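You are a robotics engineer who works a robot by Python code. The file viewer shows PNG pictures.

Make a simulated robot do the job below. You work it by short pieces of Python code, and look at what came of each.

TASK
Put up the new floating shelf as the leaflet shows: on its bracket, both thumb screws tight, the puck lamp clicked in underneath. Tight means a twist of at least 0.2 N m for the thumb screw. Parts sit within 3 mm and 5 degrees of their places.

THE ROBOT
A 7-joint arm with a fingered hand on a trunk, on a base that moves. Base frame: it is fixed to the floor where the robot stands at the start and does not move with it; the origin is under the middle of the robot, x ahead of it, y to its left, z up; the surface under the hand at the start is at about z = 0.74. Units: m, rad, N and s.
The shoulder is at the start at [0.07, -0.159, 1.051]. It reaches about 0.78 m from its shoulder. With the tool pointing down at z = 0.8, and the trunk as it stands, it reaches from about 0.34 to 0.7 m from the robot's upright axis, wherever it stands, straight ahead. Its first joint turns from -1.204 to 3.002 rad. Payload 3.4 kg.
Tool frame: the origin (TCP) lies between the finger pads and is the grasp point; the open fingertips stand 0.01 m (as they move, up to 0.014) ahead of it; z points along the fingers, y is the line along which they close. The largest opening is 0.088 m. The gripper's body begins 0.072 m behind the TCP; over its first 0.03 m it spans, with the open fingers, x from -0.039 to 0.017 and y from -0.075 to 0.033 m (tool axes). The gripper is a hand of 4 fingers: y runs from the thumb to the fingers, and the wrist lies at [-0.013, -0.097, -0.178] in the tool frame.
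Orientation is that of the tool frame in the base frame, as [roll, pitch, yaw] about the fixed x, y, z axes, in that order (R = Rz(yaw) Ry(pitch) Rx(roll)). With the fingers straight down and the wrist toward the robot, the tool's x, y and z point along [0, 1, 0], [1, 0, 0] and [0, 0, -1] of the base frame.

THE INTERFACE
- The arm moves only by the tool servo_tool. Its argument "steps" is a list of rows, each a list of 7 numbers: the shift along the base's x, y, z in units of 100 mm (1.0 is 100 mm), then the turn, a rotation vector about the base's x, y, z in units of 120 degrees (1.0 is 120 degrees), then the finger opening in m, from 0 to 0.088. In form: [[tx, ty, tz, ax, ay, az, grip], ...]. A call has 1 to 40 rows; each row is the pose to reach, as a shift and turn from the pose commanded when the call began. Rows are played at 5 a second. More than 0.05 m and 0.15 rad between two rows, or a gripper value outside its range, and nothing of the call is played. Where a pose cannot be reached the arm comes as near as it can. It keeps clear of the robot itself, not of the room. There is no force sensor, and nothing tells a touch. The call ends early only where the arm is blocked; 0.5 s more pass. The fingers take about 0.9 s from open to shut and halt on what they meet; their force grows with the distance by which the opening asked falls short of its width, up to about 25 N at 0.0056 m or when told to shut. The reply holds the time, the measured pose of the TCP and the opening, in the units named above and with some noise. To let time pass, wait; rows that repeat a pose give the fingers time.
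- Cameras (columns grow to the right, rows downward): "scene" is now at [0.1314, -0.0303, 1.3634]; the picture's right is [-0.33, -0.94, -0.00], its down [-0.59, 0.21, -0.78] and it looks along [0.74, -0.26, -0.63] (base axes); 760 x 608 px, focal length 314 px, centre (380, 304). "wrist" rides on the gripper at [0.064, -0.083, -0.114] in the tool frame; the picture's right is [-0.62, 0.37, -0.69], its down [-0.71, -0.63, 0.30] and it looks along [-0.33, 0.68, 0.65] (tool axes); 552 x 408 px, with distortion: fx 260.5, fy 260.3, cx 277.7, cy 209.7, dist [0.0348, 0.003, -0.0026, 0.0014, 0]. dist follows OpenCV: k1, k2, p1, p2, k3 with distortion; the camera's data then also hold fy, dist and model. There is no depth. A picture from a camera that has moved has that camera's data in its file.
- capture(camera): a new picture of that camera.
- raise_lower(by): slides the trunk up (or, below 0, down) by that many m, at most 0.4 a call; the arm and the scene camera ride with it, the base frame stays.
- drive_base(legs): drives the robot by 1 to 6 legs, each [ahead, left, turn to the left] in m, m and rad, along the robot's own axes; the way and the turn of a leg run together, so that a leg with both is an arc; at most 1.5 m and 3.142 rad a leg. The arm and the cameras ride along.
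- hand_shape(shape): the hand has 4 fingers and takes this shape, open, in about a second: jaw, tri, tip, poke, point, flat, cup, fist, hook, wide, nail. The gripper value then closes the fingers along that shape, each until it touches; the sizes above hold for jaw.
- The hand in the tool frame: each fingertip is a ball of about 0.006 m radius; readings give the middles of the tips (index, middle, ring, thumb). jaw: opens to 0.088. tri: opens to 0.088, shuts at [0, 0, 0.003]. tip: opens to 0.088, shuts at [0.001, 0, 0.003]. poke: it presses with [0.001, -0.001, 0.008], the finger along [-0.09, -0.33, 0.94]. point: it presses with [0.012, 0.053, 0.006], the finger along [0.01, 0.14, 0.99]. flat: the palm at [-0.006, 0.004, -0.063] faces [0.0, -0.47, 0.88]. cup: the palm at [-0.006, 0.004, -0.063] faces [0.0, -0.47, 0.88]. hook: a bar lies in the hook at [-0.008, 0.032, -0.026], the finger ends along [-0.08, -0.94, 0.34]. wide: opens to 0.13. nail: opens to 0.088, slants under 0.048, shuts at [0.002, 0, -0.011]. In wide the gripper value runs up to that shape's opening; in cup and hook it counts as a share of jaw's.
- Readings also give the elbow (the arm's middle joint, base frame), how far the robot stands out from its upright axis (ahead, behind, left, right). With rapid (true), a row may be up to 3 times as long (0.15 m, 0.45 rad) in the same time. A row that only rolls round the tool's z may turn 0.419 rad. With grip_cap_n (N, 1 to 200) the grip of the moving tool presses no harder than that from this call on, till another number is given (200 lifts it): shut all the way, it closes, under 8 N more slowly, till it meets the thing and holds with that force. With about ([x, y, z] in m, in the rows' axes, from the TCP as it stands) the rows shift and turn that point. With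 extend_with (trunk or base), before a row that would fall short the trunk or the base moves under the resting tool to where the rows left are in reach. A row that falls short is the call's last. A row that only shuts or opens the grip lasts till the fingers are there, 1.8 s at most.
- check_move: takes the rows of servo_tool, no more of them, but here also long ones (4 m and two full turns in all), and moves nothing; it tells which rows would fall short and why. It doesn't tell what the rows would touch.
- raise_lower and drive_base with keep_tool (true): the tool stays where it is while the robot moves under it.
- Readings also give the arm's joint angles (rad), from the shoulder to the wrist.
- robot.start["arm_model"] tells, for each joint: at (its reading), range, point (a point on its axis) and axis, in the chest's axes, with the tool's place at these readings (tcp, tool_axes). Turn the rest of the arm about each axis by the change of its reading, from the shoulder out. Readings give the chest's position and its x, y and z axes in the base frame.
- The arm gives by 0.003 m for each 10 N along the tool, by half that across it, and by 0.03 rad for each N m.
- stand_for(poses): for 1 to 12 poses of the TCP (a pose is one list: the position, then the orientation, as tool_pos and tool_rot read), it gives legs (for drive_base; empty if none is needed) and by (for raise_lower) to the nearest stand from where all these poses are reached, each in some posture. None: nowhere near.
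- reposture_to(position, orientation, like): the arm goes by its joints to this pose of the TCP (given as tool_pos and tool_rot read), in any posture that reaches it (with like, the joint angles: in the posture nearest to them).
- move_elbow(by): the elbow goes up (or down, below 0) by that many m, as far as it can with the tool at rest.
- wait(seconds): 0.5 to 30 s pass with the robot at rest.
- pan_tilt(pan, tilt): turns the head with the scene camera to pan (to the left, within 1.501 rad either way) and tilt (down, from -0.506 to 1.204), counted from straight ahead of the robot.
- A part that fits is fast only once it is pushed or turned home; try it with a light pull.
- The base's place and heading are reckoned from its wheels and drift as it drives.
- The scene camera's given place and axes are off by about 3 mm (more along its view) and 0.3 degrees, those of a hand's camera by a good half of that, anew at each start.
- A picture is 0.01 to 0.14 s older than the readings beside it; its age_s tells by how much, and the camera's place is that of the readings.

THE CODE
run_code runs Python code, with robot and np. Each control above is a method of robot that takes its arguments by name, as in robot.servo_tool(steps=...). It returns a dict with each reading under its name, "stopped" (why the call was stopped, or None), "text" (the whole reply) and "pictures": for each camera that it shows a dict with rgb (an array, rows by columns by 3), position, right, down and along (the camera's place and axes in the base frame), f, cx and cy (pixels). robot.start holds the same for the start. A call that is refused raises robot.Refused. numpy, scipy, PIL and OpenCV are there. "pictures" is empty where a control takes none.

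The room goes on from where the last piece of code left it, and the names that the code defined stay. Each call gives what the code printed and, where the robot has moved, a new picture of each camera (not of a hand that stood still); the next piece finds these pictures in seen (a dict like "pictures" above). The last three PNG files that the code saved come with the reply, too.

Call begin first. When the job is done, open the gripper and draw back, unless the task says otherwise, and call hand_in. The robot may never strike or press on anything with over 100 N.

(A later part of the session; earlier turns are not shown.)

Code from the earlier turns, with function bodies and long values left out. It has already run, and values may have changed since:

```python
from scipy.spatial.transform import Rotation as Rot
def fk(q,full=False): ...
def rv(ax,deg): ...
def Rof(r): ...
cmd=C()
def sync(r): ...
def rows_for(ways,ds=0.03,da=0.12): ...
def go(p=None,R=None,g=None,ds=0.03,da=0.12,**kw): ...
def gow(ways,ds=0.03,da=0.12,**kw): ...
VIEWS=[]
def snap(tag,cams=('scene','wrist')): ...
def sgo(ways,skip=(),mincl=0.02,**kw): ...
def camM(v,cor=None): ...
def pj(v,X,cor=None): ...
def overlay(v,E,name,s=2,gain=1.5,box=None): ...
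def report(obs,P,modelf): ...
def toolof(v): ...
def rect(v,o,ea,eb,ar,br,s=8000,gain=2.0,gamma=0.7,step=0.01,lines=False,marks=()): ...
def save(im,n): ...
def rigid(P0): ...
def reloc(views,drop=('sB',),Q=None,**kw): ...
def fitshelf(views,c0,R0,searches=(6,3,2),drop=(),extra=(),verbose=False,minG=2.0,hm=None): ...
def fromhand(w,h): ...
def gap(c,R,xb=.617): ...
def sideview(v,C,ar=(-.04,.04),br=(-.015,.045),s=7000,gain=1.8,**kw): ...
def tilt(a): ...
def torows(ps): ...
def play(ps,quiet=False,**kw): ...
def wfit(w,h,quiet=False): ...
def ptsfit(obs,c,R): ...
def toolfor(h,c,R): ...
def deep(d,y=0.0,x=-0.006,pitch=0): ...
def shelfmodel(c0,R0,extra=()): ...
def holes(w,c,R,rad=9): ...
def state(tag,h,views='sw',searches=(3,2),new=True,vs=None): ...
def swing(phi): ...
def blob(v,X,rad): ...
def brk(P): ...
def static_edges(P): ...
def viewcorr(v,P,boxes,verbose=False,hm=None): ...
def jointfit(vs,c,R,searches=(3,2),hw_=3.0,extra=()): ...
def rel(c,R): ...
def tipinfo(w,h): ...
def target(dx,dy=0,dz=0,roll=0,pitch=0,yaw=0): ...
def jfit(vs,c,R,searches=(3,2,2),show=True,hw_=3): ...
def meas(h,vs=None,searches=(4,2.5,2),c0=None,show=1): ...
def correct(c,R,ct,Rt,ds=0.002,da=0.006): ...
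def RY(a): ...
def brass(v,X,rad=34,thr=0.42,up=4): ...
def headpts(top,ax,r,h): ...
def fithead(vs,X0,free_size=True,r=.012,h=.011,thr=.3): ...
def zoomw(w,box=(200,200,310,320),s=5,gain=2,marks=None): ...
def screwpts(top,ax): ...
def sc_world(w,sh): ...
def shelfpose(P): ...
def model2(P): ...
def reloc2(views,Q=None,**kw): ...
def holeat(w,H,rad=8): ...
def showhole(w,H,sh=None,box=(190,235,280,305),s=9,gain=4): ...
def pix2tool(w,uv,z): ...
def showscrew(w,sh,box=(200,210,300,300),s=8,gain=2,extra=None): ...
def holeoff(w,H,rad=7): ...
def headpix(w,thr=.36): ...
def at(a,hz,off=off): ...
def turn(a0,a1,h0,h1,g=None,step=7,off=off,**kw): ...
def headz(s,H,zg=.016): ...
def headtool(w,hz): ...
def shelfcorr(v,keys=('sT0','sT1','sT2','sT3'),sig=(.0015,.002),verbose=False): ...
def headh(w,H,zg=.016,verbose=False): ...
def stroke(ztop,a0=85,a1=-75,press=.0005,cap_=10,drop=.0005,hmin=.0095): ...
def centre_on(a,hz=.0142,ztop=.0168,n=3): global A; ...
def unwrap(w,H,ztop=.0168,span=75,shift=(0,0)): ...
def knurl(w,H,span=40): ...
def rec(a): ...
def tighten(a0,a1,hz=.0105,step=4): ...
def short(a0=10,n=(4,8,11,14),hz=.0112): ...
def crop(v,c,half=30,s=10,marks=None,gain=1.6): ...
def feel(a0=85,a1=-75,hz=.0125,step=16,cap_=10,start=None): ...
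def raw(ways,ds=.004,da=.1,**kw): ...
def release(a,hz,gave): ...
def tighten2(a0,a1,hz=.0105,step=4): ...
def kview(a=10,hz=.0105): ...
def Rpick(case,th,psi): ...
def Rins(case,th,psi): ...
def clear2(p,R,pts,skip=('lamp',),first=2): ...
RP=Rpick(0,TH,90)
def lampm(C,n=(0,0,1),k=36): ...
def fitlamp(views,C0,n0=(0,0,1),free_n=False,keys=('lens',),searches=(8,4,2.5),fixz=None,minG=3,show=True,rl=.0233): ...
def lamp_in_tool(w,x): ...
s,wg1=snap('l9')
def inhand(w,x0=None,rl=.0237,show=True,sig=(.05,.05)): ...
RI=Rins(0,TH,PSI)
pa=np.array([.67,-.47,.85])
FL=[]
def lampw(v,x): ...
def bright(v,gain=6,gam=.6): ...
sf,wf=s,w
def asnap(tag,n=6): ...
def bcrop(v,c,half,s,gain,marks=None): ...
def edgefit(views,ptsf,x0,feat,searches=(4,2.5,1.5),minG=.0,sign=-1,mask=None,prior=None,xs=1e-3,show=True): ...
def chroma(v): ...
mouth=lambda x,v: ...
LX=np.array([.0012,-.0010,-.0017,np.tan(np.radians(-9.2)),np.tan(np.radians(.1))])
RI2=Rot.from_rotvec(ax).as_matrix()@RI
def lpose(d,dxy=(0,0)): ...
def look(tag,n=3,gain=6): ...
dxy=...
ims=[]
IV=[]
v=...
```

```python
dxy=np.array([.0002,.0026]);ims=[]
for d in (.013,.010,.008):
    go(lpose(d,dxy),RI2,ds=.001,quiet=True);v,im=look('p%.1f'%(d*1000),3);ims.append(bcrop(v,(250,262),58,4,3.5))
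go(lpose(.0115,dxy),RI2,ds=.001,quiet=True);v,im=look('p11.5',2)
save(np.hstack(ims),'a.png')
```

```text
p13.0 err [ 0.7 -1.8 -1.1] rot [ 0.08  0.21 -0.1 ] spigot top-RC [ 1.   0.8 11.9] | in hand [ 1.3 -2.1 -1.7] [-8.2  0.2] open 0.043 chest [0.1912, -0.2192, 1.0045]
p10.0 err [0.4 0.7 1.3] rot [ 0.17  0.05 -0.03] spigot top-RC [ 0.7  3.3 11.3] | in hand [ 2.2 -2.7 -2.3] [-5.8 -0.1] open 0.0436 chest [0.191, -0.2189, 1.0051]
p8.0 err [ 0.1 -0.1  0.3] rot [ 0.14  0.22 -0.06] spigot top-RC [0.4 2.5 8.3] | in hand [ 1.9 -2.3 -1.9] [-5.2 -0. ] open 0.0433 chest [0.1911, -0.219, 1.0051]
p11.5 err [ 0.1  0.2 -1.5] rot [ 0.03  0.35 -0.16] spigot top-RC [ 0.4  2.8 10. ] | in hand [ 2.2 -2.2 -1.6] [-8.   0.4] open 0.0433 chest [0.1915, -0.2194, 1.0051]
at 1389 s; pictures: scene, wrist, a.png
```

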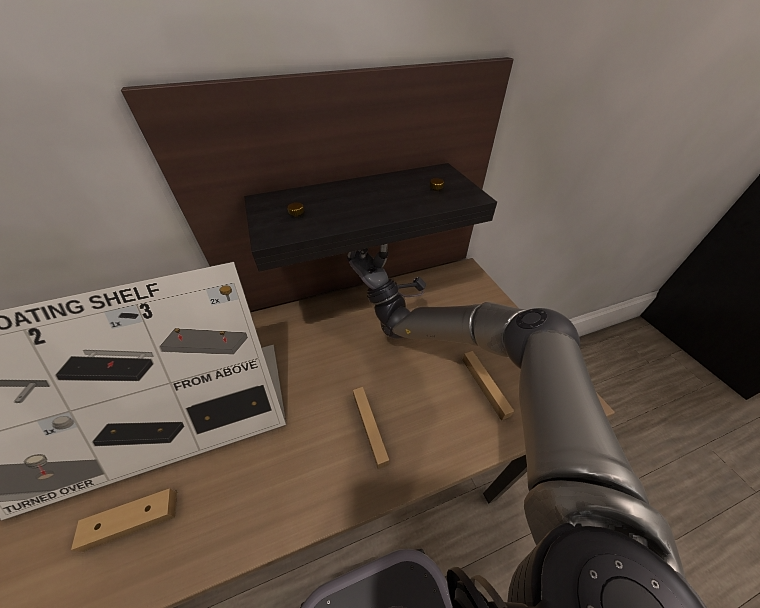

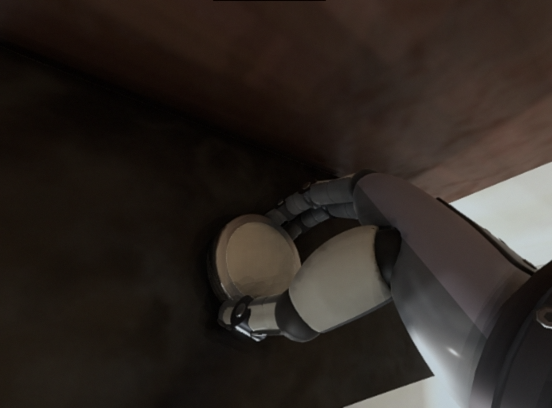

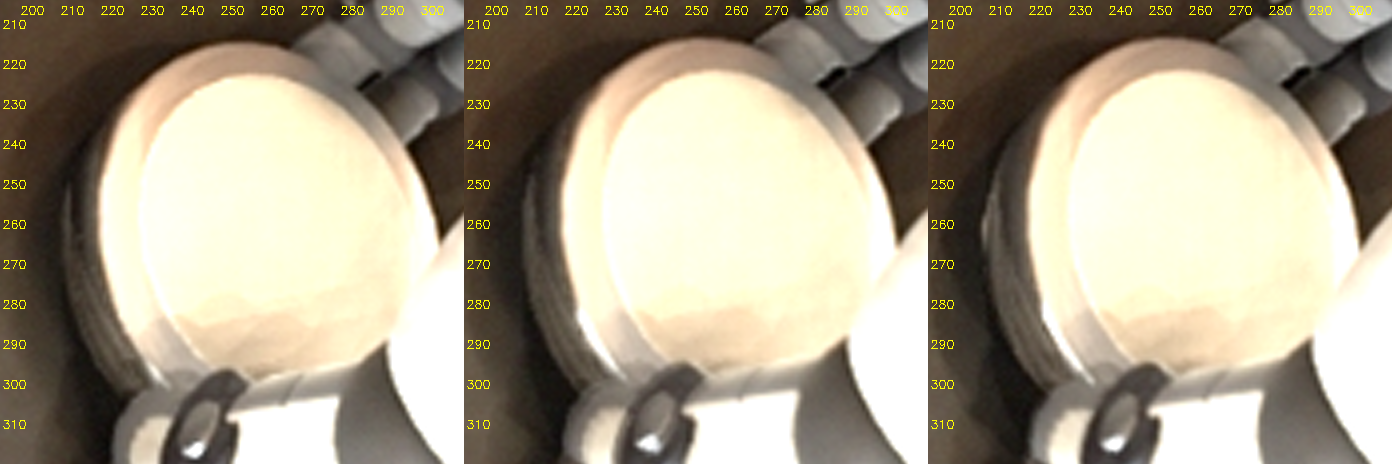

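```python
for v in [u for u in VIEWS if u['cam']=='wrist' and u['r']['time']>1356][::2]:
    r=v['r'];ca=np.array(r['chest axes']);q=np.array(r['joint angles']);T=fk(q);pc=T[:3,3]
    print(v['tag'],r['time'],'tool z %.4f'%r['tool_pos'][2],'fk z (chest frame) %.4f'%pc[2],'chest z',r['chest position'][2],'pitch',ca[0,2],'roll',ca[1,2],q)
```

```text
i0 1356.4 tool z 0.9642 fk z (chest frame) -0.0388 chest z 1.0036 pitch -0.001 roll 0.0013 [ 1.415  0.665  1.073  1.223  1.761 -1.513  0.129]
i0 1357.4 tool z 0.9641 fk z (chest frame) -0.0388 chest z 1.0036 pitch -0.001 roll 0.0013 [ 1.415  0.665  1.073  1.223  1.761 -1.513  0.129]
i0 1359.4 tool z 0.9658 fk z (chest frame) -0.0362 chest z 1.0036 pitch -0.001 roll 0.0013 [ 1.421  0.67   1.073  1.232  1.761 -1.511  0.127]
i2 1361.5 tool z 0.9705 fk z (chest frame) -0.0347 chest z 1.0036 pitch -0.001 roll 0.0013 [ 1.426  0.674  1.073  1.243  1.763 -1.506  0.122]
i4 1363.4 tool z 0.9713 fk z (chest frame) -0.0328 chest z 1.0036 pitch -0.001 roll 0.0013 [ 1.429  0.675  1.075  1.246  1.763 -1.503  0.12 ]
i6 1365.5 tool z 0.9734 fk z (chest frame) -0.0305 chest z 1.0036 pitch -0.0009 roll 0.0019 [ 1.433  0.675  1.077  1.251  1.765 -1.501  0.117]
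i8 1367.5 tool z 0.9746 fk z (chest frame) -0.0296 chest z 1.005 pitch -0.001 roll 0.0023 [ 1.436  0.679  1.077  1.257  1.766 -1.497  0.113]
i10 1369.5 tool z 0.9781 fk z (chest frame) -0.0267 chest z 1.005 pitch -0.0013 roll 0.0019 [ 1.443  0.682  1.077  1.265  1.766 -1.492  0.11 ]
i11.5 1371.4 tool z 0.9769 fk z (chest frame) -0.0245 chest z 1.005 pitch -0.0012 roll 0.0021 [ 1.447  0.686  1.079  1.274  1.766 -1.491  0.106]
i13.0 1372.9 tool z 0.9794 fk z (chest frame) -0.0236 chest z 1.005 pitch -0.0011 roll 0.0022 [ 1.449  0.686  1.079  1.272  1.766 -1.487  0.106]
i13.0 1373.9 tool z 0.9794 fk z (chest frame) -0.0236 chest z 1.005 pitch -0.0012 roll 0.0023 [ 1.449  0.686  1.079  1.272  1.766 -1.487  0.106]
i14.5 1375.4 tool z 0.9797 fk z (chest frame) -0.0234 chest z 1.005 pitch -0.0017 roll 0.0024 [ 1.452  0.691  1.077  1.279  1.766 -1.484  0.105]
i16.0 1376.8 tool z 0.9809 fk z (chest frame) -0.0227 chest z 1.0044 pitch -0.0019 roll 0.0026 [ 1.454  0.693  1.077  1.283  1.766 -1.482  0.105]
i16.0 1377.8 tool z 0.9809 fk z (chest frame) -0.0229 chest z 1.0044 pitch -0.0019 roll 0.0025 [ 1.454  0.693  1.077  1.283  1.766 -1.48   0.105]
i17.5 1379.3 tool z 0.9811 fk z (chest frame) -0.0228 chest z 1.0044 pitch -0.0021 roll 0.0026 [ 1.456  0.695  1.075  1.286  1.766 -1.478  0.103]
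p13.0 1381.5 tool z 0.9806 fk z (chest frame) -0.0238 chest z 1.0045 pitch -0.0014 roll 0.0023 [ 1.449  0.688  1.079  1.274  1.766 -1.487  0.108]
p13.0 1382.5 tool z 0.9806 fk z (chest frame) -0.0236 chest z 1.0045 pitch -0.0013 roll 0.0022 [ 1.449  0.688  1.079  1.272  1.766 -1.487  0.108]
p10.0 1384.6 tool z 0.9788 fk z (chest frame) -0.0258 chest z 1.0051 pitch -0.0007 roll 0.0018 [ 1.443  0.681  1.08   1.264  1.766 -1.491  0.11 ]
p8.0 1386.2 tool z 0.9756 fk z (chest frame) -0.0281 chest z 1.0051 pitch -0.0009 roll 0.0016 [ 1.438  0.679  1.08   1.262  1.765 -1.494  0.11 ]
p8.0 1387.2 tool z 0.9756 fk z (chest frame) -0.0280 chest z 1.0051 pitch -0.0009 roll 0.0018 [ 1.438  0.679  1.08   1.26   1.765 -1.494  0.112]
p11.5 1389.3 tool z 0.9781 fk z (chest frame) -0.0252 chest z 1.0051 pitch -0.0013 roll 0.0022 [ 1.445  0.684  1.08   1.271  1.766 -1.489  0.106]
at 1389 s; pictures: none, as the robot has not moved
```

```python
ims=[];IV=[]
for d in (.016,.019,.021,.023):
    ps=rows_for([(lpose(d,dxy),RI2,0.)],.001,.1);r=robot.servo_tool(steps=[[float(x) for x in row] for row in torows(ps)]);cmd.p,cmd.R=ps[-1][0].copy(),ps[-1][1].copy();cmd.last=r
    if r['stopped']: print(r['text']);sync(r);break
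    v,im=look('i%.1f'%(d*1000),2);IV.append(v);ims.append(bcrop(v,(250,262),58,4,3.5));e=toolof(v)[0]-cmd.p
    print('   tips',v['r']['fingertips'][0],v['r']['fingertips'][1],v['r']['fingertips'][3],'fk z %.4f'%fk(np.array(v['r']['joint angles']))[2,3],v['r']['chest axes'][0])
    if inhand(v,LX,show=False)[2]<-.0042: break
save(np.hstack(ims[-3:]),'a.png')
if not r['stopped']:
    for d in (.013,.010,.008):
        ps=rows_for([(lpose(d,dxy),RI2,0.)],.002,.1);r=robot.servo_tool(steps=[[float(x) for x in row] for row in torows(ps)]);cmd.p,cmd.R=ps[-1][0].copy(),ps[-1][1].copy();cmd.last=r
        v,im=look('p%.1f'%(d*1000),2);print('    fk z %.4f'%fk(np.array(v['r']['joint angles']))[2,3],v['r']['chest axes'][0])
    go(lpose(.0115,dxy),RI2,ds=.001,quiet=True)
```

```text
i16.0 err [-0.1 -0.9 -4. ] rot [-0.03  0.45  0.02] spigot top-RC [ 0.2  1.7 12. ] | in hand [ 2.6 -2.6 -2.1] [-8.5  0.2] open 0.0433 chest [0.1905, -0.2189, 1.0061]
   tips [0.0084, 0.0283, 0.0029] [-0.0069, 0.0291, 0.0034] [0.001, -0.0334, 0.0031] fk z -0.0234 [1.0, 0.0013, -0.0019]
i19.0 err [ 0.1  0.6 -5.7] rot [-0.32  0.75  0.02] spigot top-RC [ 0.6  3.3 13.3] | in hand [ 2.8 -3.2 -2.7] [-7.8  0. ] open 0.0441 chest [0.1905, -0.2187, 1.006]
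   tips [0.0074, 0.0284, 0.0035] [-0.0069, 0.0291, 0.0034] [0.0021, -0.0331, 0.0025] fk z -0.0229 [1.0, 0.0013, -0.0019]
i21.0 err [ 0.5  0.9 -8.4] rot [-0.33  0.93  0.04] spigot top-RC [ 1.1  3.6 12.6] | in hand [ 2.6 -3.1 -2.5] [-7.3 -0. ] open 0.0441 chest [0.1922, -0.2196, 1.0046]
   tips [0.0074, 0.0284, 0.0035] [-0.0067, 0.028, 0.0028] [0.0017, -0.0339, 0.0026] fk z -0.0218 [1.0, 0.0013, -0.0026]
i23.0 err [  0.7   0.7 -10.4] rot [-0.29  0.95  0.1 ] spigot top-RC [ 1.3  3.4 12.6] | in hand [ 2.  -2.4 -1.4] [-7.7  0.6] open 0.0438 chest [0.1935, -0.2191, 1.0056]
   tips [0.0074, 0.0284, 0.0035] [-0.0067, 0.028, 0.0028] [-0.0001, -0.034, 0.0026] fk z -0.0209 [1.0, 0.0013, -0.0032]
p13.0 err [ 0.8 -0.8 -1.3] rot [ 0.07  0.28 -0.06] spigot top-RC [ 1.1  1.7 11.7] | in hand [ 1.2 -2.3 -1.6] [-5.4  0.1] open 0.0438 chest [0.1904, -0.2192, 1.0046]
    fk z -0.0239 [1.0, 0.0013, -0.001]
p10.0 err [-0.2 -0.3 -0.3] rot [0.12 0.18 0.14] spigot top-RC [0.1 2.3 9.7] | in hand [ 1.5 -2.  -1.7] [-3.2 -0.6] open 0.0431 chest [0.1899, -0.2189, 1.005]
    fk z -0.0259 [1.0, 0.0013, -0.0009]
p8.0 err [-0.4  0.3 -0.8] rot [ 0.18  0.13 -0.05] spigot top-RC [-0.2  2.8  7.2] | in hand [ 2.  -2.1 -1.8] [-4.8 -0.4] open 0.0431 chest [0.1899, -0.2188, 1.005]
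    fk z -0.0282 [1.0, 0.0013, -0.0008]
at 1404 s; pictures: scene, wrist, a.png
```

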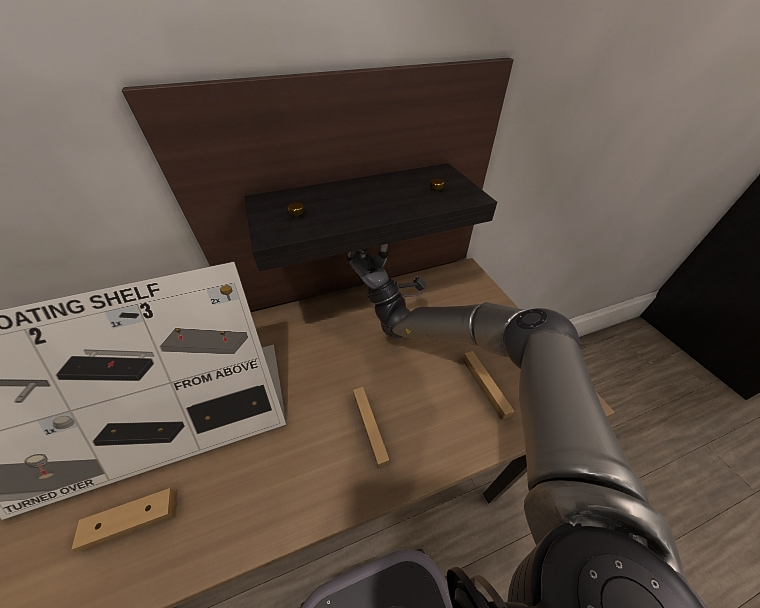

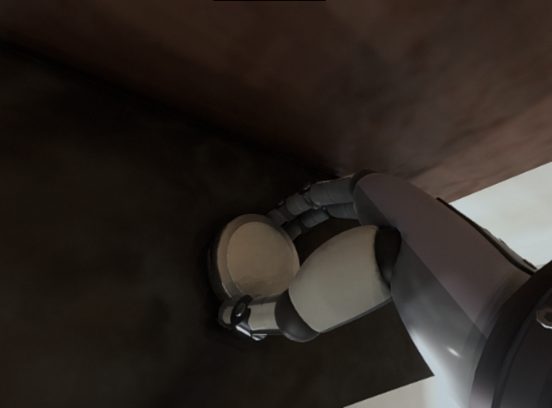

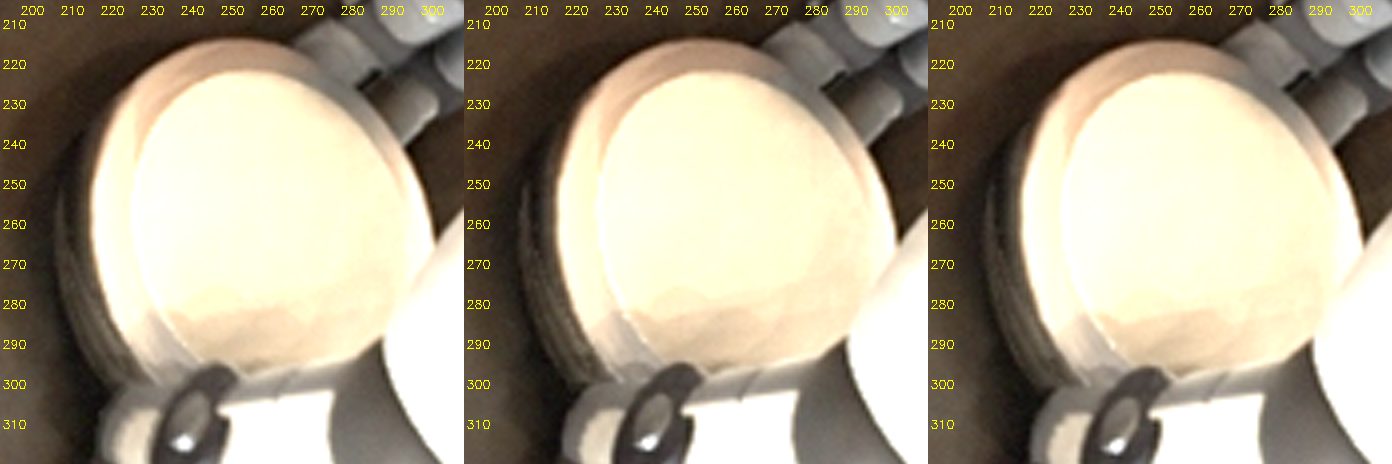

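```python
def balls(v):
    p=np.array(v['r']['tool_pos']) if v['cam']=='scene' else toolof(v)[0];Rt=Rof(v['r']) if v['cam']=='scene' else toolof(v)[1];o,_=camM(v);out=[]
    for i in (0,1,3):
        W=p+Rt@np.array(v['r']['fingertips'][i]);d=(W-o)/np.linalg.norm(W-o);a=np.cross(d,[0.01,0,1]);a/=np.linalg.norm(a);b=np.cross(d,a);t=np.linspace(0,2*np.pi,16,endpoint=False)[:,None];out.append(pj(v,W+.006*(np.cos(t)*a+np.sin(t)*b)))
    return np.vstack(out)
SF=[v for v in VIEWS if v['cam']=='scene' and v['tag'] in('f1','f2','f3','l9')][-4:]
ims=[crop(v,pj(v,np.array(v['r']['tool_pos'])[None])[0],half=36,s=9,gain=1.6,marks=[(balls(v),(255,0,0))]) for v in SF]
save(np.vstack([np.hstack(ims[:2]),np.hstack(ims[2:])]),'a.png')
save(np.hstack([crop(v,(255,268),half=72,s=5,gain=2.2,marks=[(balls(v),(255,0,0))]) for v in (wg1,wf)]),'b.png')
```

```text
at 1404 s; pictures: a.png, b.png
```

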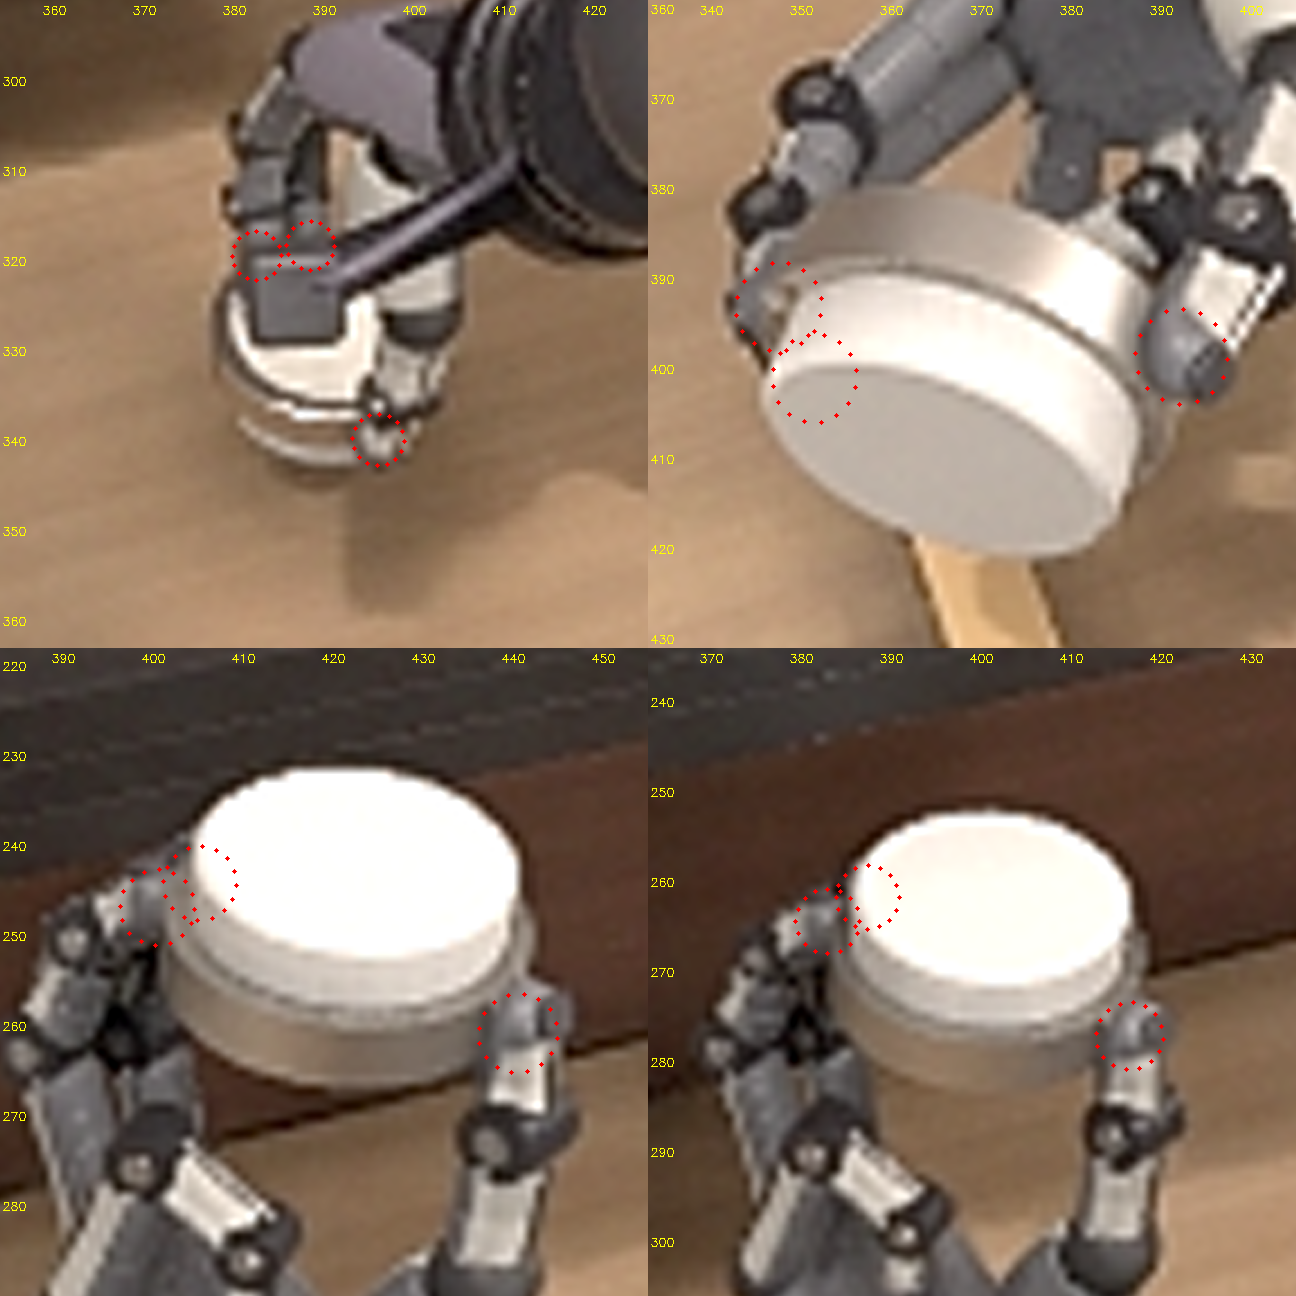

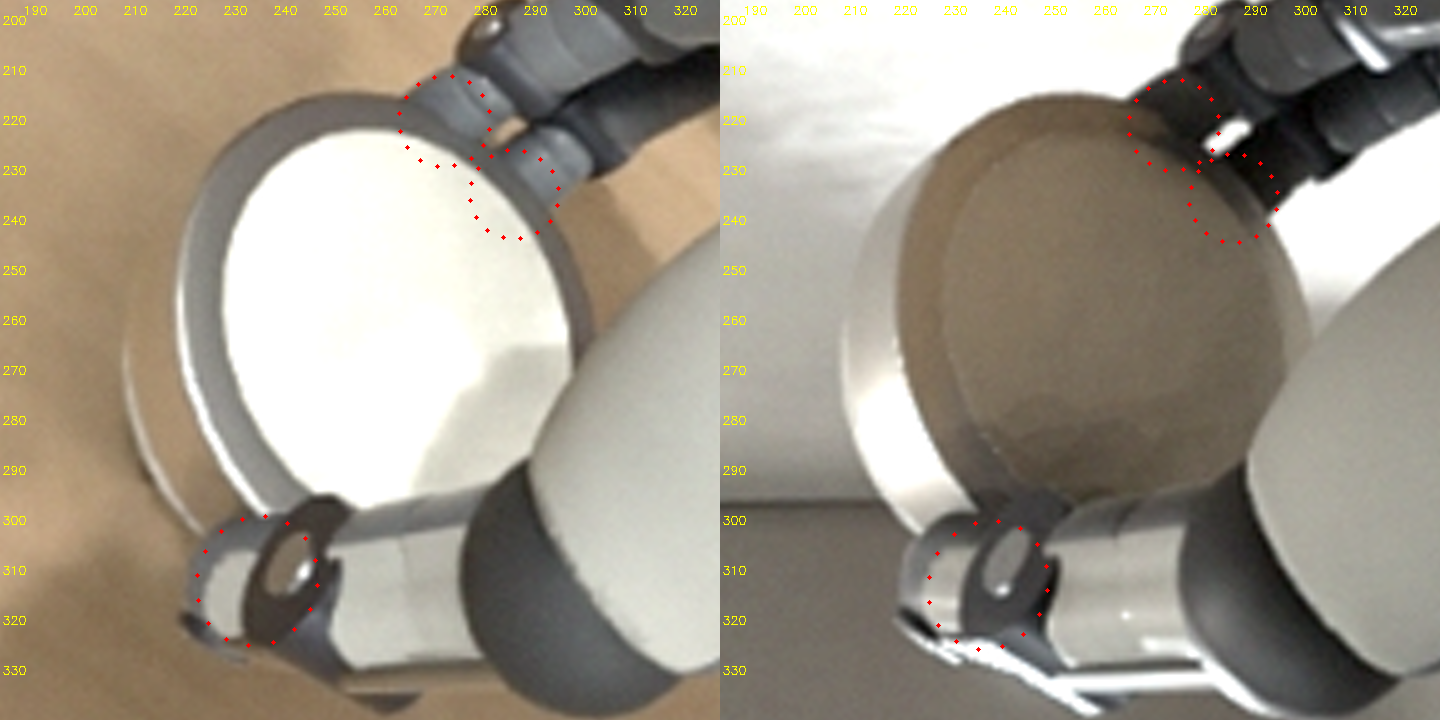

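```python
go(lpose(.002,dxy),RI2,ds=.0015,quiet=True);go(lpose(-.0065,dxy),RI2,ds=.002,quiet=True)
v=asnap('o1',2);x=inhand(v,LX)
r=sgo([(np.array([.69,-.41,.9615]),RI,0.),(np.array([.655,-.42,.99]),RI,0.),(np.array([.645,-.42,1.03]),RI,0.)],skip=('lamp','shelf'),mincl=.008,ds=.015)
s,w=snap('o2');x=inhand(w,x)
r=gow(FL[9:4:-1],ds=.02,da=.1);s,w=snap('o3');x=inhand(w,x);so3=s
save(crop(s,pj(s,np.array(s['r']['tool_pos'])[None])[0],half=40,s=10,gain=1.2,marks=[(balls(s),(255,0,0))]),'a.png')
```

```text
lens centre mm [ 2.05 -2.36 -1.13] axis deg [-5.56 -0.16] n 71 med 0.07
safe? True (0.012, 'table') margin 0.37 e 0.000 [ 1.22  1.3   1.42  2.14  1.54 -1.34 -0.22] 
t 1412.0 pos [0.6441, -0.4203, 1.0296] err mm [-0.9 -0.3 -0.4] deg [ 0.09 -0.08 -0.08] open 0.0393 q [1.609, 1.264, 0.99, 2.152, 1.602, -1.452, -0.229]
lens centre mm [ 2.3  -3.17 -2.14] axis deg [-4.41 -0.52] n 60 med 0.15
t 1417.3 pos [0.5011, -0.2935, 0.944] err mm [-1.4  0.3  0.4] deg [-0.11 -0.02 -0.01] open 0.0394 q [2.065, 1.33, 0.813, 2.08, -0.021, -1.117, 0.178]
lens centre mm [ 1.37 -1.45  0.89] axis deg [-4.81  0.29] n 66 med 0.10
at 1418 s; pictures: scene, wrist, a.png
```

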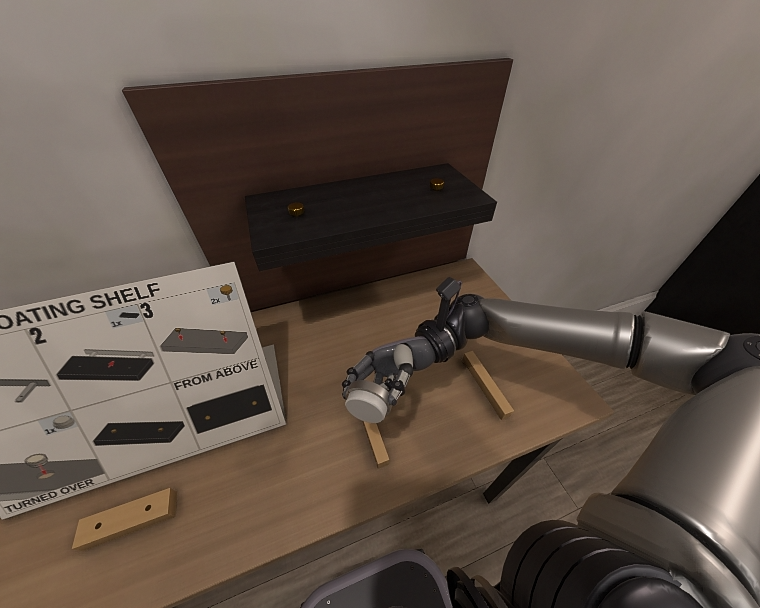

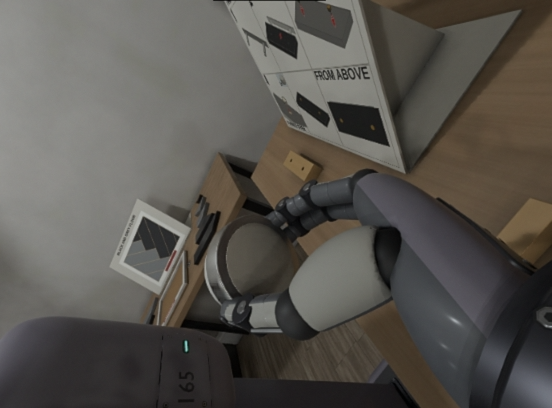

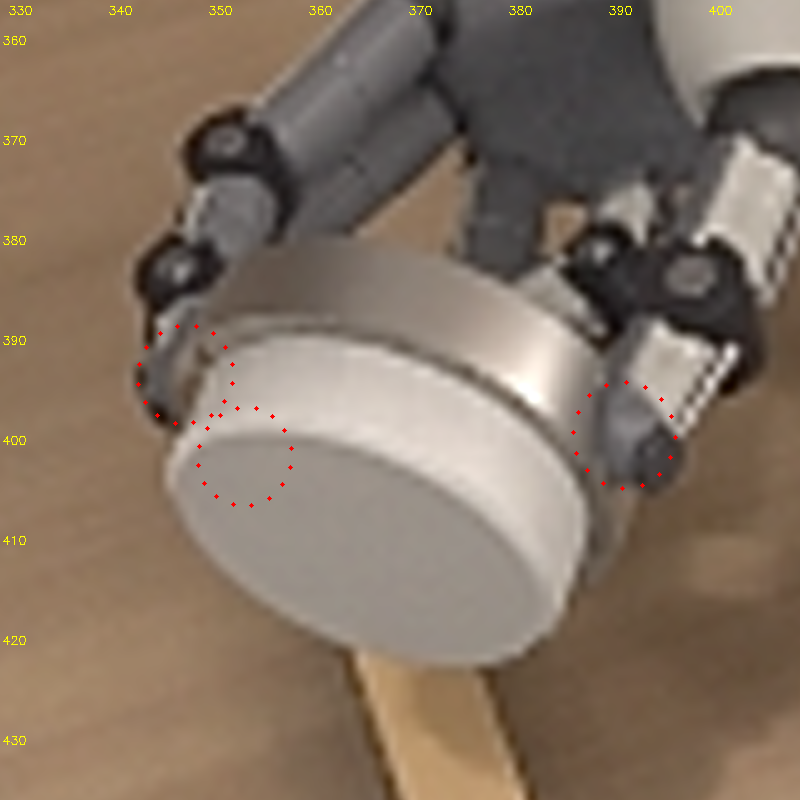

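```python
r=gow(FL[4:0:-1]+[(pa,RP,0.),(np.array([.69,-.43,.80]),RP,0.)],ds=.02,da=.1)
s,w=snap('o4');x=inhand(w,x);print(w['r']['fingertips'],w['r']['opening'])
nt=np.array([x[3],x[4],1]);nt/=np.linalg.norm(nt);nw=RP@nt;Rdn=Rot.from_rotvec(np.cross(nw,[0,0,-1])).as_matrix()@RP
LD=np.array([.69,-.42,.7637])
r=go(LD+[0,0,.006]-Rdn@x[:3],Rdn,ds=.008);w=snap('o5',('wrist',));x=inhand(w,x);print(lampw(w,x))
```

```text
t 1423.9 pos [0.6886, -0.4302, 0.7996] err mm [-1.4 -0.2 -0.4] deg [ 0.08 -0.03  0.06] open 0.0393 q [2.325, 1.197, 0.595, 2.049, -1.929, -0.675, 1.049]
lens centre mm [ 1.33 -2.28 -0.44] axis deg [-6.03  0.04] n 70 med 0.05
[[0.0069, 0.0282, 0.003], [-0.0077, 0.0258, 0.0031], [-0.0207, -0.0023, -0.0546], [0.0, -0.0321, 0.0032]] 0.0393
t 1425.9 pos [0.6909, -0.4208, 0.7679] err mm [-1.4  0.5 -1.2] deg [0.38 0.11 0.03] open 0.0393 q [2.215, 1.103, 0.604, 2.04, -2.101, -0.665, 1.225]
lens centre mm [ 1.35 -2.32 -0.47] axis deg [-6.05  0.06] n 70 med 0.05
(array([ 0.6884, -0.4181,  0.7688]), array([-0.0034,  0.0065, -1.    ]))
at 1426 s; pictures: scene, wrist
```

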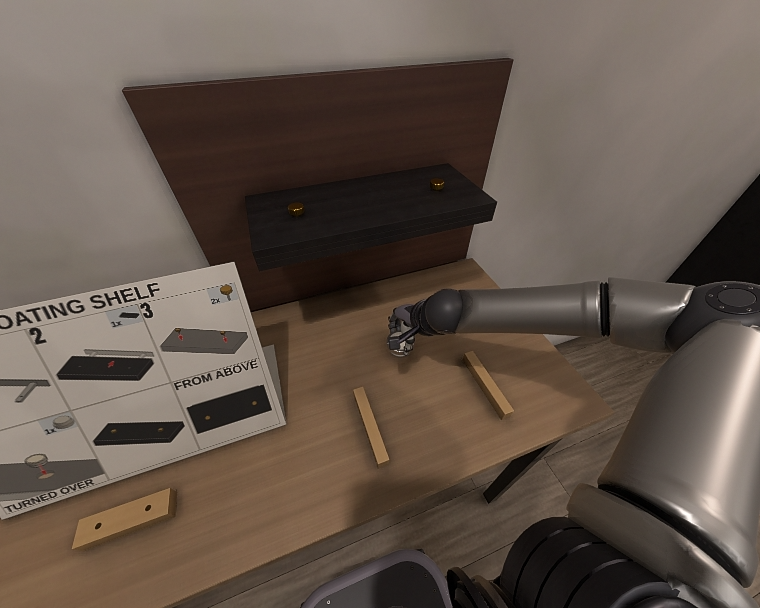

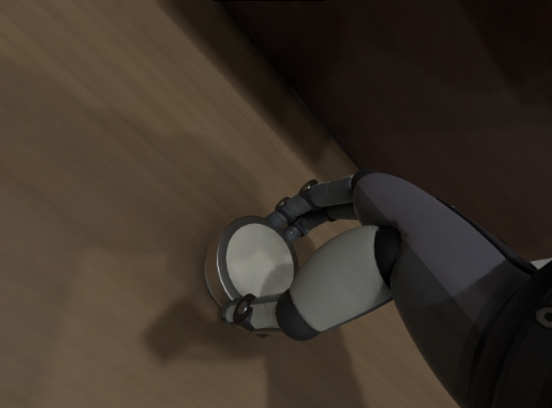

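```python
go(cmd.p+[0,0,-.0055],ds=.0015);go(g=0.0,grip_cap_n=6,quiet=True);go(g=.062,quiet=True);go(g=.075,quiet=True);go(g=.08,quiet=True)
w=snap('o6',('wrist',));x=inhand(w,x);C,n=lampw(w,x);print(C,n)
R90=RY(0)
r=go(C+[0,0,.012],R90,ds=.004,da=.03);wA=asnap('o7',3);xA=inhand(wA,[0,0,.012,0,0]);print(lampw(wA,xA))
xx=fitlamp([wA],C,fixz=.7637,rl=.0237)
```

```text
t 1427.5 pos [0.6915, -0.422, 0.7637] err mm [-0.8 -0.7  0.1] deg [0.38 0.11 0.03] open 0.0393 q [2.199, 1.1, 0.604, 2.035, -2.121, -0.654, 1.237]
lens centre mm [ 1.76 -3.28  0.61] axis deg [-6.44  0.22] n 68 med 0.05
[ 0.6893 -0.4195  0.7644] [ 0.0012 -0.0016 -1.    ]
t 1432.5 pos [0.6881, -0.4203, 0.7761] err mm [-1.2 -0.8 -0.3] deg [ 0.29 -0.03  0.13] open 0.0801 q [2.238, 1.052, 0.607, 2.077, -2.152, -0.773, 1.271]
lens centre mm [-0.71 -0.41 13.25] axis deg [-0.4   0.04] n 67 med 0.05
(array([ 0.6883, -0.4205,  0.7624]), array([ 0.0009, -0.0012, -1.    ]))
lamp [ 0.6875 -0.4198  0.7637 -0.      0.      0.0235] n [77] med 0.02
at 1434 s; pictures: scene, wrist
```

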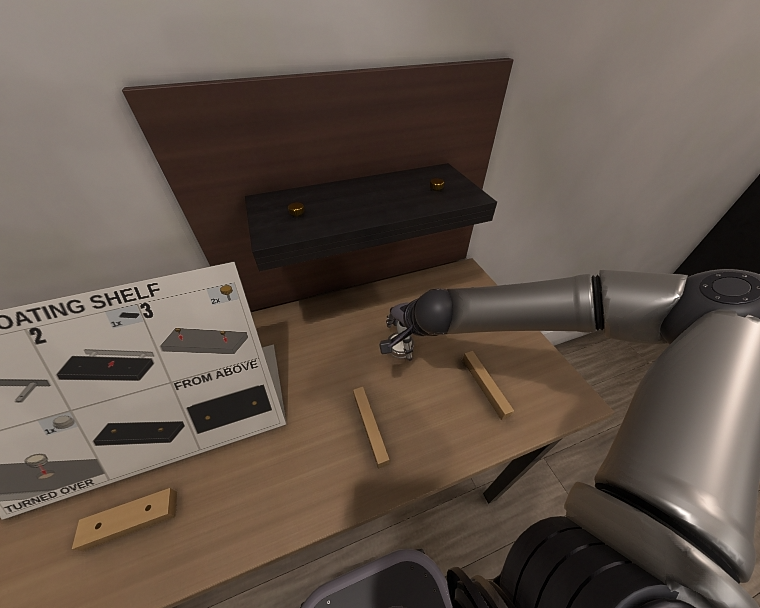

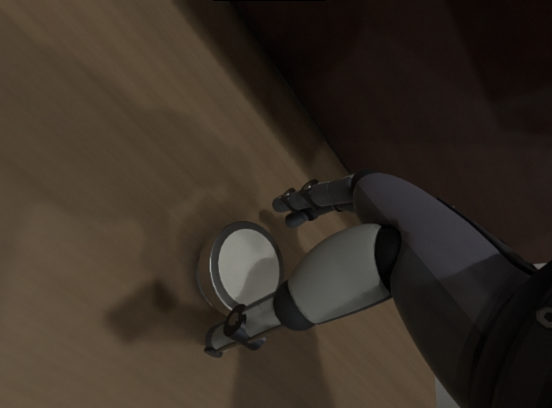

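```python
G2=np.array([.6885,-.4198,.7637+.0008])
r=go(G2,R90,g=.075,ds=.002)
for i in range(3):
    w=snap('g2',('wrist',));x=inhand(w,[0,0,.001,0,0]);d=x[:3]-np.array([0.0003,-.0008,.0008])
    if abs(d[2])<.0005 and np.linalg.norm(d[:2])<.001: break
    go(cmd.p+cmd.R@d*.8,ds=.001,quiet=True)
go(g=.064,grip_cap_n=6,quiet=True);go(g=0.0,quiet=True);go(g=0.0,quiet=True);w=snap('g3',('wrist',));x=inhand(w,x);print(w['r']['fingertips'],w['r']['opening'])
go(g=0.0,grip_cap_n=14,quiet=True);go(g=0.0,quiet=True);w2=snap('g4',('wrist',));x=inhand(w2,x);print(w2['r']['fingertips'],w2['r']['opening'])
r=go(cmd.p+[0,0,.008],ds=.002);w3=snap('g5',('wrist',));x=inhand(w3,x);print(w3['r']['fingertips'],w3['r']['opening'])
save(np.hstack([crop(v,(255,268),half=72,s=5,gain=2.2,marks=[(balls(v),(255,0,0))]) for v in (w,w3)]),'b.png')
```

```text
t 1435.8 pos [0.6873, -0.4204, 0.7648] err mm [-1.2 -0.6  0.3] deg [ 0.29 -0.03  0.13] open 0.0743 q [2.204, 1.047, 0.606, 2.072, -2.197, -0.759, 1.306]
lens centre mm [0.05 0.29 1.22] axis deg [-0.31 -0.07] n 72 med 0.05
lens centre mm [-0.1  -0.43  0.52] axis deg [-0.22 -0.  ] n 71 med 0.05
lens centre mm [ 0.11 -0.6   0.58] axis deg [-0.33 -0.05] n 71 med 0.05
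[[0.0071, 0.0313, 0.0033], [-0.0074, 0.0312, 0.0028], [-0.0208, -0.0042, -0.0539], [-0.0005, -0.0332, 0.0027]] 0.0525
lens centre mm [ 0.4  -0.53  0.23] axis deg [-0.33 -0.27] n 71 med 0.05
[[0.0061, 0.0317, 0.003], [-0.0081, 0.0305, 0.003], [-0.0201, -0.0042, -0.055], [-0.0006, -0.0327, 0.0023]] 0.0494
t 1443.4 pos [0.6883, -0.4198, 0.7707] err mm [-1.1  0.2 -1.5] deg [ 0.29 -0.03  0.13] open 0.0492 q [2.225, 1.049, 0.606, 2.075, -2.169, -0.766, 1.286]
lens centre mm [ 0.31 -0.41  0.49] axis deg [-0.16 -0.24] n 71 med 0.05
[[0.0061, 0.0317, 0.003], [-0.0081, 0.0305, 0.003], [-0.0201, -0.0042, -0.055], [-0.0006, -0.0327, 0.0023]] 0.0492
at 1444 s; pictures: scene, wrist, b.png
```

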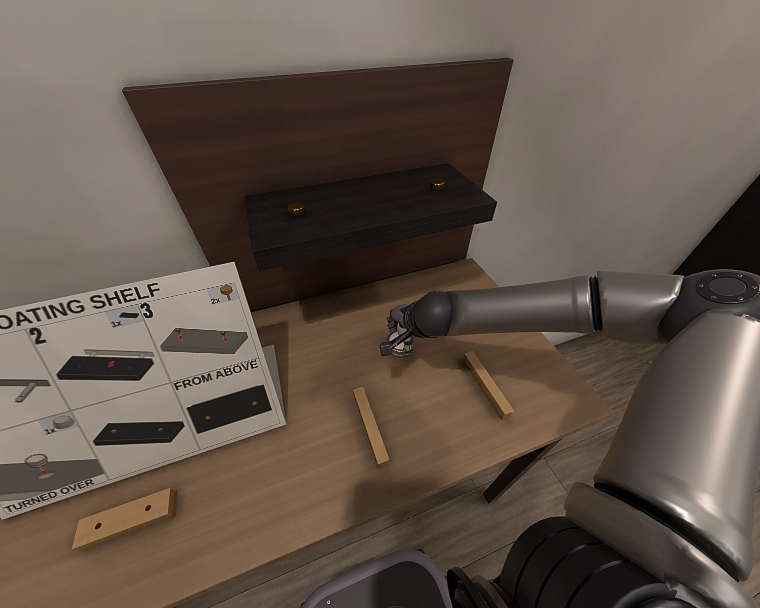

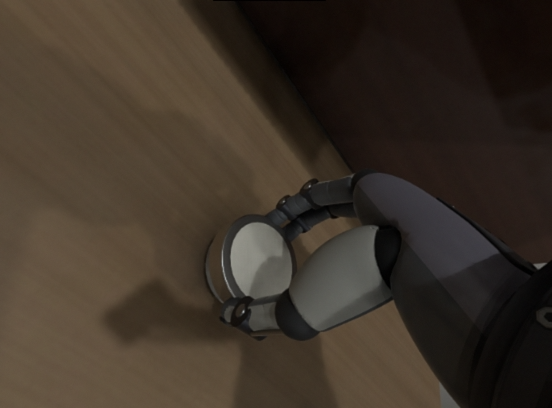

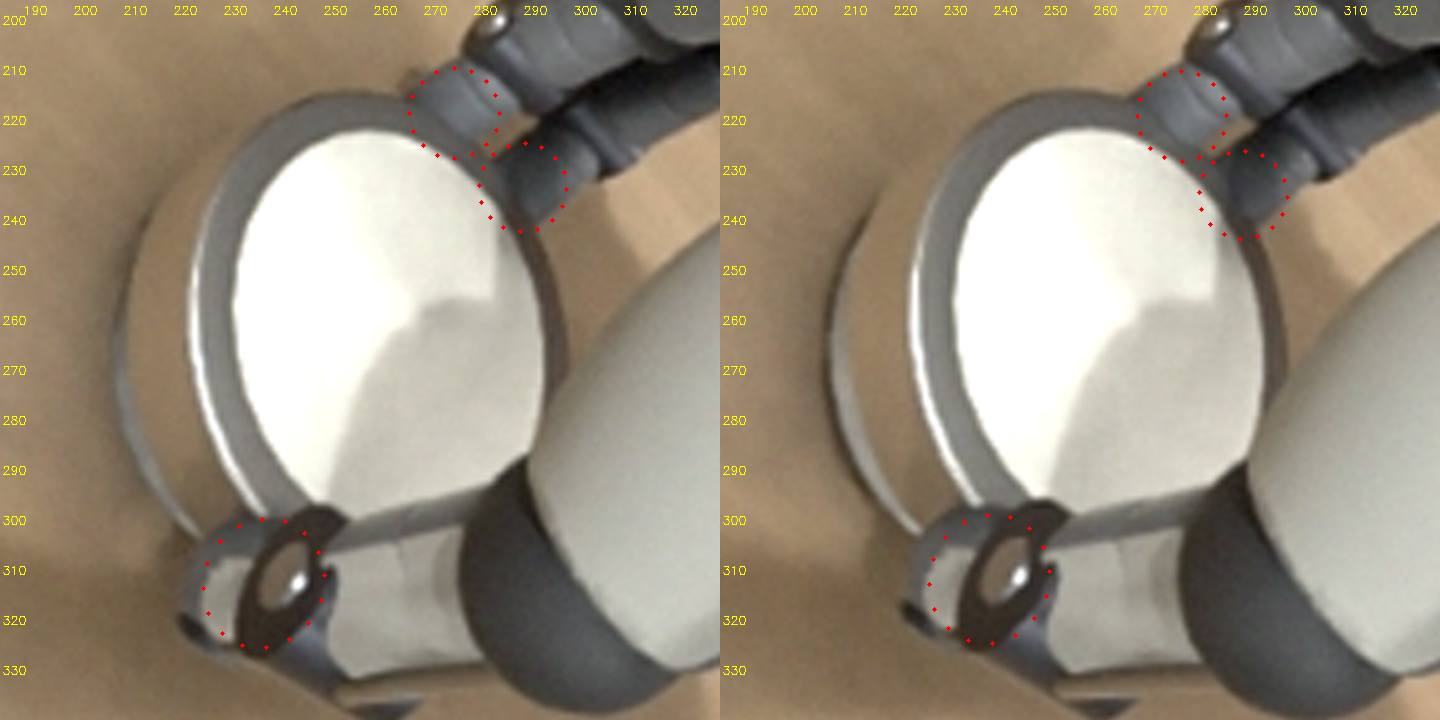

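```python
LX2=np.array([.0003,-.0005,.00045,np.tan(np.radians(-.25)),np.tan(np.radians(-.2))])
RI9=Rins(0,90,-60)
r=go(cmd.p+[0,0,.02],ds=.01,quiet=True);w=snap('h0',('wrist',));x=inhand(w,LX2);assert abs(x[2]-LX2[2])<.001
r=gow([(pa,RP,0.)]+FL[1:6],ds=.02,da=.1);s,w=snap('h1');x=inhand(w,LX2);print(w['r']['opening']);sh1=s
assert abs(x[2]-LX2[2])<.0025
r=gow(FL[6:10]+[(np.array([.645,-.42,1.03]),RI9,0.)],ds=.02,da=.1);s,w=snap('h2');x=inhand(w,LX2);print(w['r']['opening'],w['r']['fingertips'],w['r']['elbow'])
save(np.hstack([crop(v,pj(v,np.array(v['r']['tool_pos'])[None])[0],half=36,s=9,gain=1.2,marks=[(balls(v),(255,0,0))]) for v in (sh1,s)]),'a.png')
```

```text
lens centre mm [ 0.09 -0.46  0.47] axis deg [ 0.02 -0.23] n 71 med 0.05
t 1450.8 pos [0.5018, -0.2929, 0.9432] err mm [-0.7  0.9 -0.4] deg [ 0.25 -0.03 -0.19] open 0.0489 q [2.126, 1.318, 0.745, 2.08, 0.005, -1.119, 0.159]
lens centre mm [-0.09 -0.25  1.65] axis deg [ 0.73 -0.29] n 63 med 0.14
0.0488
t 1455.7 pos [0.6453, -0.4206, 1.0295] err mm [ 0.3 -0.6 -0.5] deg [ 0.31  0.04 -0.05] open 0.0486 q [1.682, 1.248, 0.908, 2.073, 1.529, -1.461, -0.314]
lens centre mm [ 0.39 -0.58  0.87] axis deg [ 0.37 -0.02] n 62 med 0.10
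0.0486 [[0.0081, 0.0303, 0.0027], [-0.0081, 0.0305, 0.003], [-0.0201, -0.0042, -0.055], [0.0012, -0.0327, 0.0032]] [0.3708, -0.6335, 0.9983]
at 1456 s; pictures: scene, wrist, a.png
```

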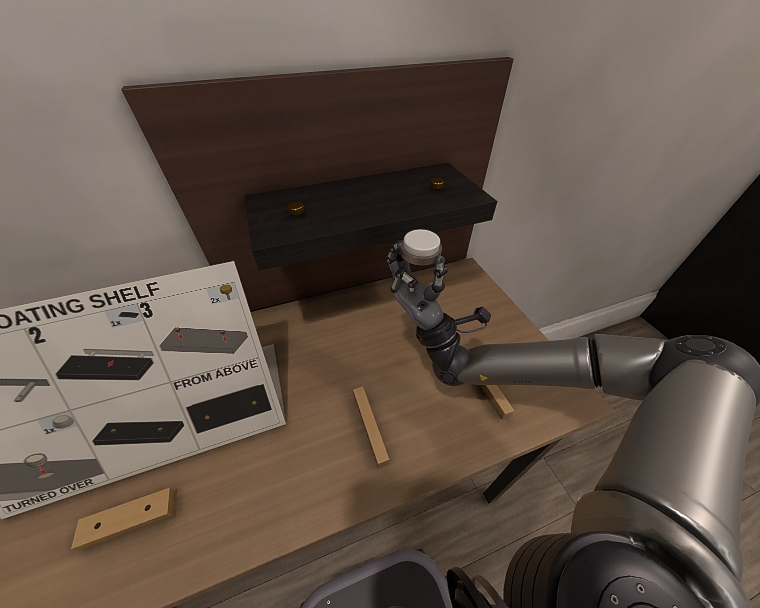

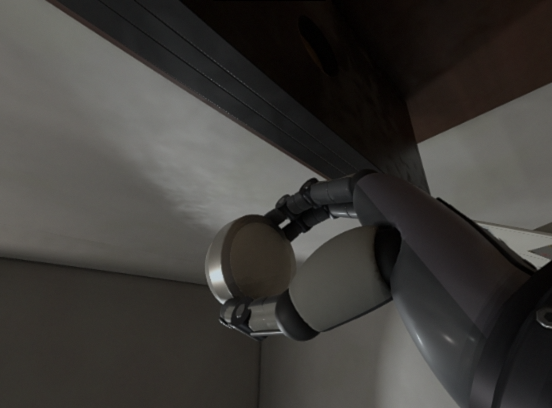

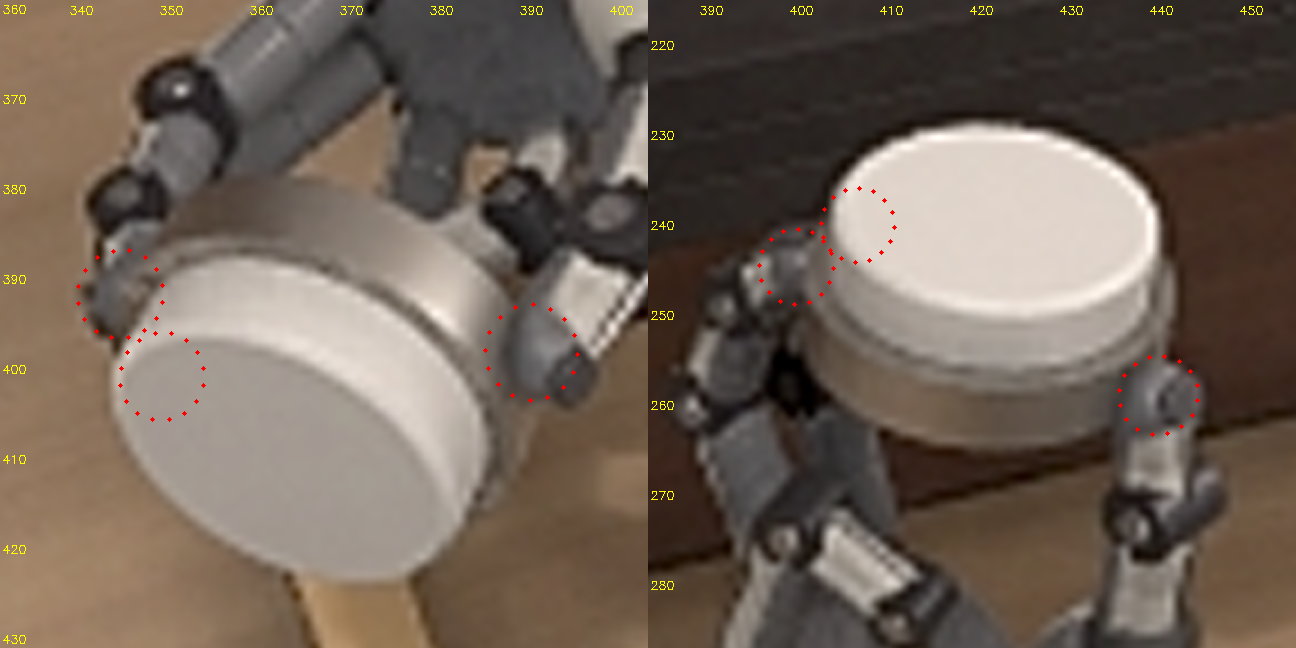

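```python
LX=np.array([.0003,-.0005,.0005,np.tan(np.radians(.1)),np.tan(np.radians(-.15))])
nt=np.array([LX[3],LX[4],1]);nt/=np.linalg.norm(nt);SPT=LX[:3]+.0245*nt
RI2=rv([1,0,0],-.1)@rv([0,1,0],-.15)@Rot.from_rotvec(np.cross(RI9@nt,[0,0,1])).as_matrix()@RI9
RC=np.array([.8152,-.4006,.9905]);print(lpose(-.0045))
z0=lpose(-.0045)[2]
r=sgo([(np.array([.66,-.41,.99]),RI2,0.),(np.array([.685,-.405,z0+.002]),RI2,0.),(np.array([.70,-.405,z0+.0005]),RI2,0.),(lpose(-.0045),RI2,0.)],skip=('lamp','shelf'),mincl=.005,ds=.012)
ims=[];dxy=np.zeros(2)
for d in (-.002,.001,.004,.007):
    go(lpose(d,dxy),RI2,ds=.001,quiet=True);v,im=look('j%d'%round(d*1000),2);ims.append(bcrop(v,(235,268),45,4,5));e=toolof(v)[0]-cmd.p
    if e[2]<-.0028: break
    if d>.002: dxy=dxy+np.clip(e[:2],-.002,.002)*.6
save(np.hstack(ims),'a.png')
```

```text
[ 0.8155 -0.4001  0.961 ]
safe? True (0.007, 'table') margin 0.58 e 0.000 [ 1.14  0.67  1.55  1.08  1.35 -1.34  0.07] 
t 1461.4 pos [0.8144, -0.3992, 0.96] err mm [-1.1  0.9 -1. ] deg [0.3  0.35 0.01] open 0.0486 q [1.41, 0.625, 1.03, 1.11, 1.716, -1.546, 0.047]
j-2 err [0.1 1.1 0.6] rot [ 0.15  0.24 -0.04] spigot top-RC [ 0.2  1.  -1.4] | in hand [ 0.7 -1.   0.3] [ 0.5 -0.1] open 0.0486 chest [0.1915, -0.218, 1.0024]
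j1 err [-0.3 -0.3 -0.8] rot [0.21 0.23 0.01] spigot top-RC [-0.2 -0.4  0.2] | in hand [ 0.7 -0.8  0.6] [0.6 0. ] open 0.0486 chest [0.1915, -0.218, 1.0024]
j4 err [-0.6  0.5 -2.4] rot [ 0.2   0.26 -0.15] spigot top-RC [-0.5  0.4  1.6] | in hand [ 1.  -0.7  0.7] [-1.4  0.3] open 0.0487 chest [0.1918, -0.2185, 1.0024]
j7 err [-0.  -0.4 -4.3] rot [-0.04  0.16 -0.11] spigot top-RC [-0.3 -0.1  2.7] | in hand [ 1.2 -0.7  0.6] [-3.   1.1] open 0.0485 chest [0.1915, -0.217, 1.0044]
at 1469 s; pictures: scene, wrist, a.png
```

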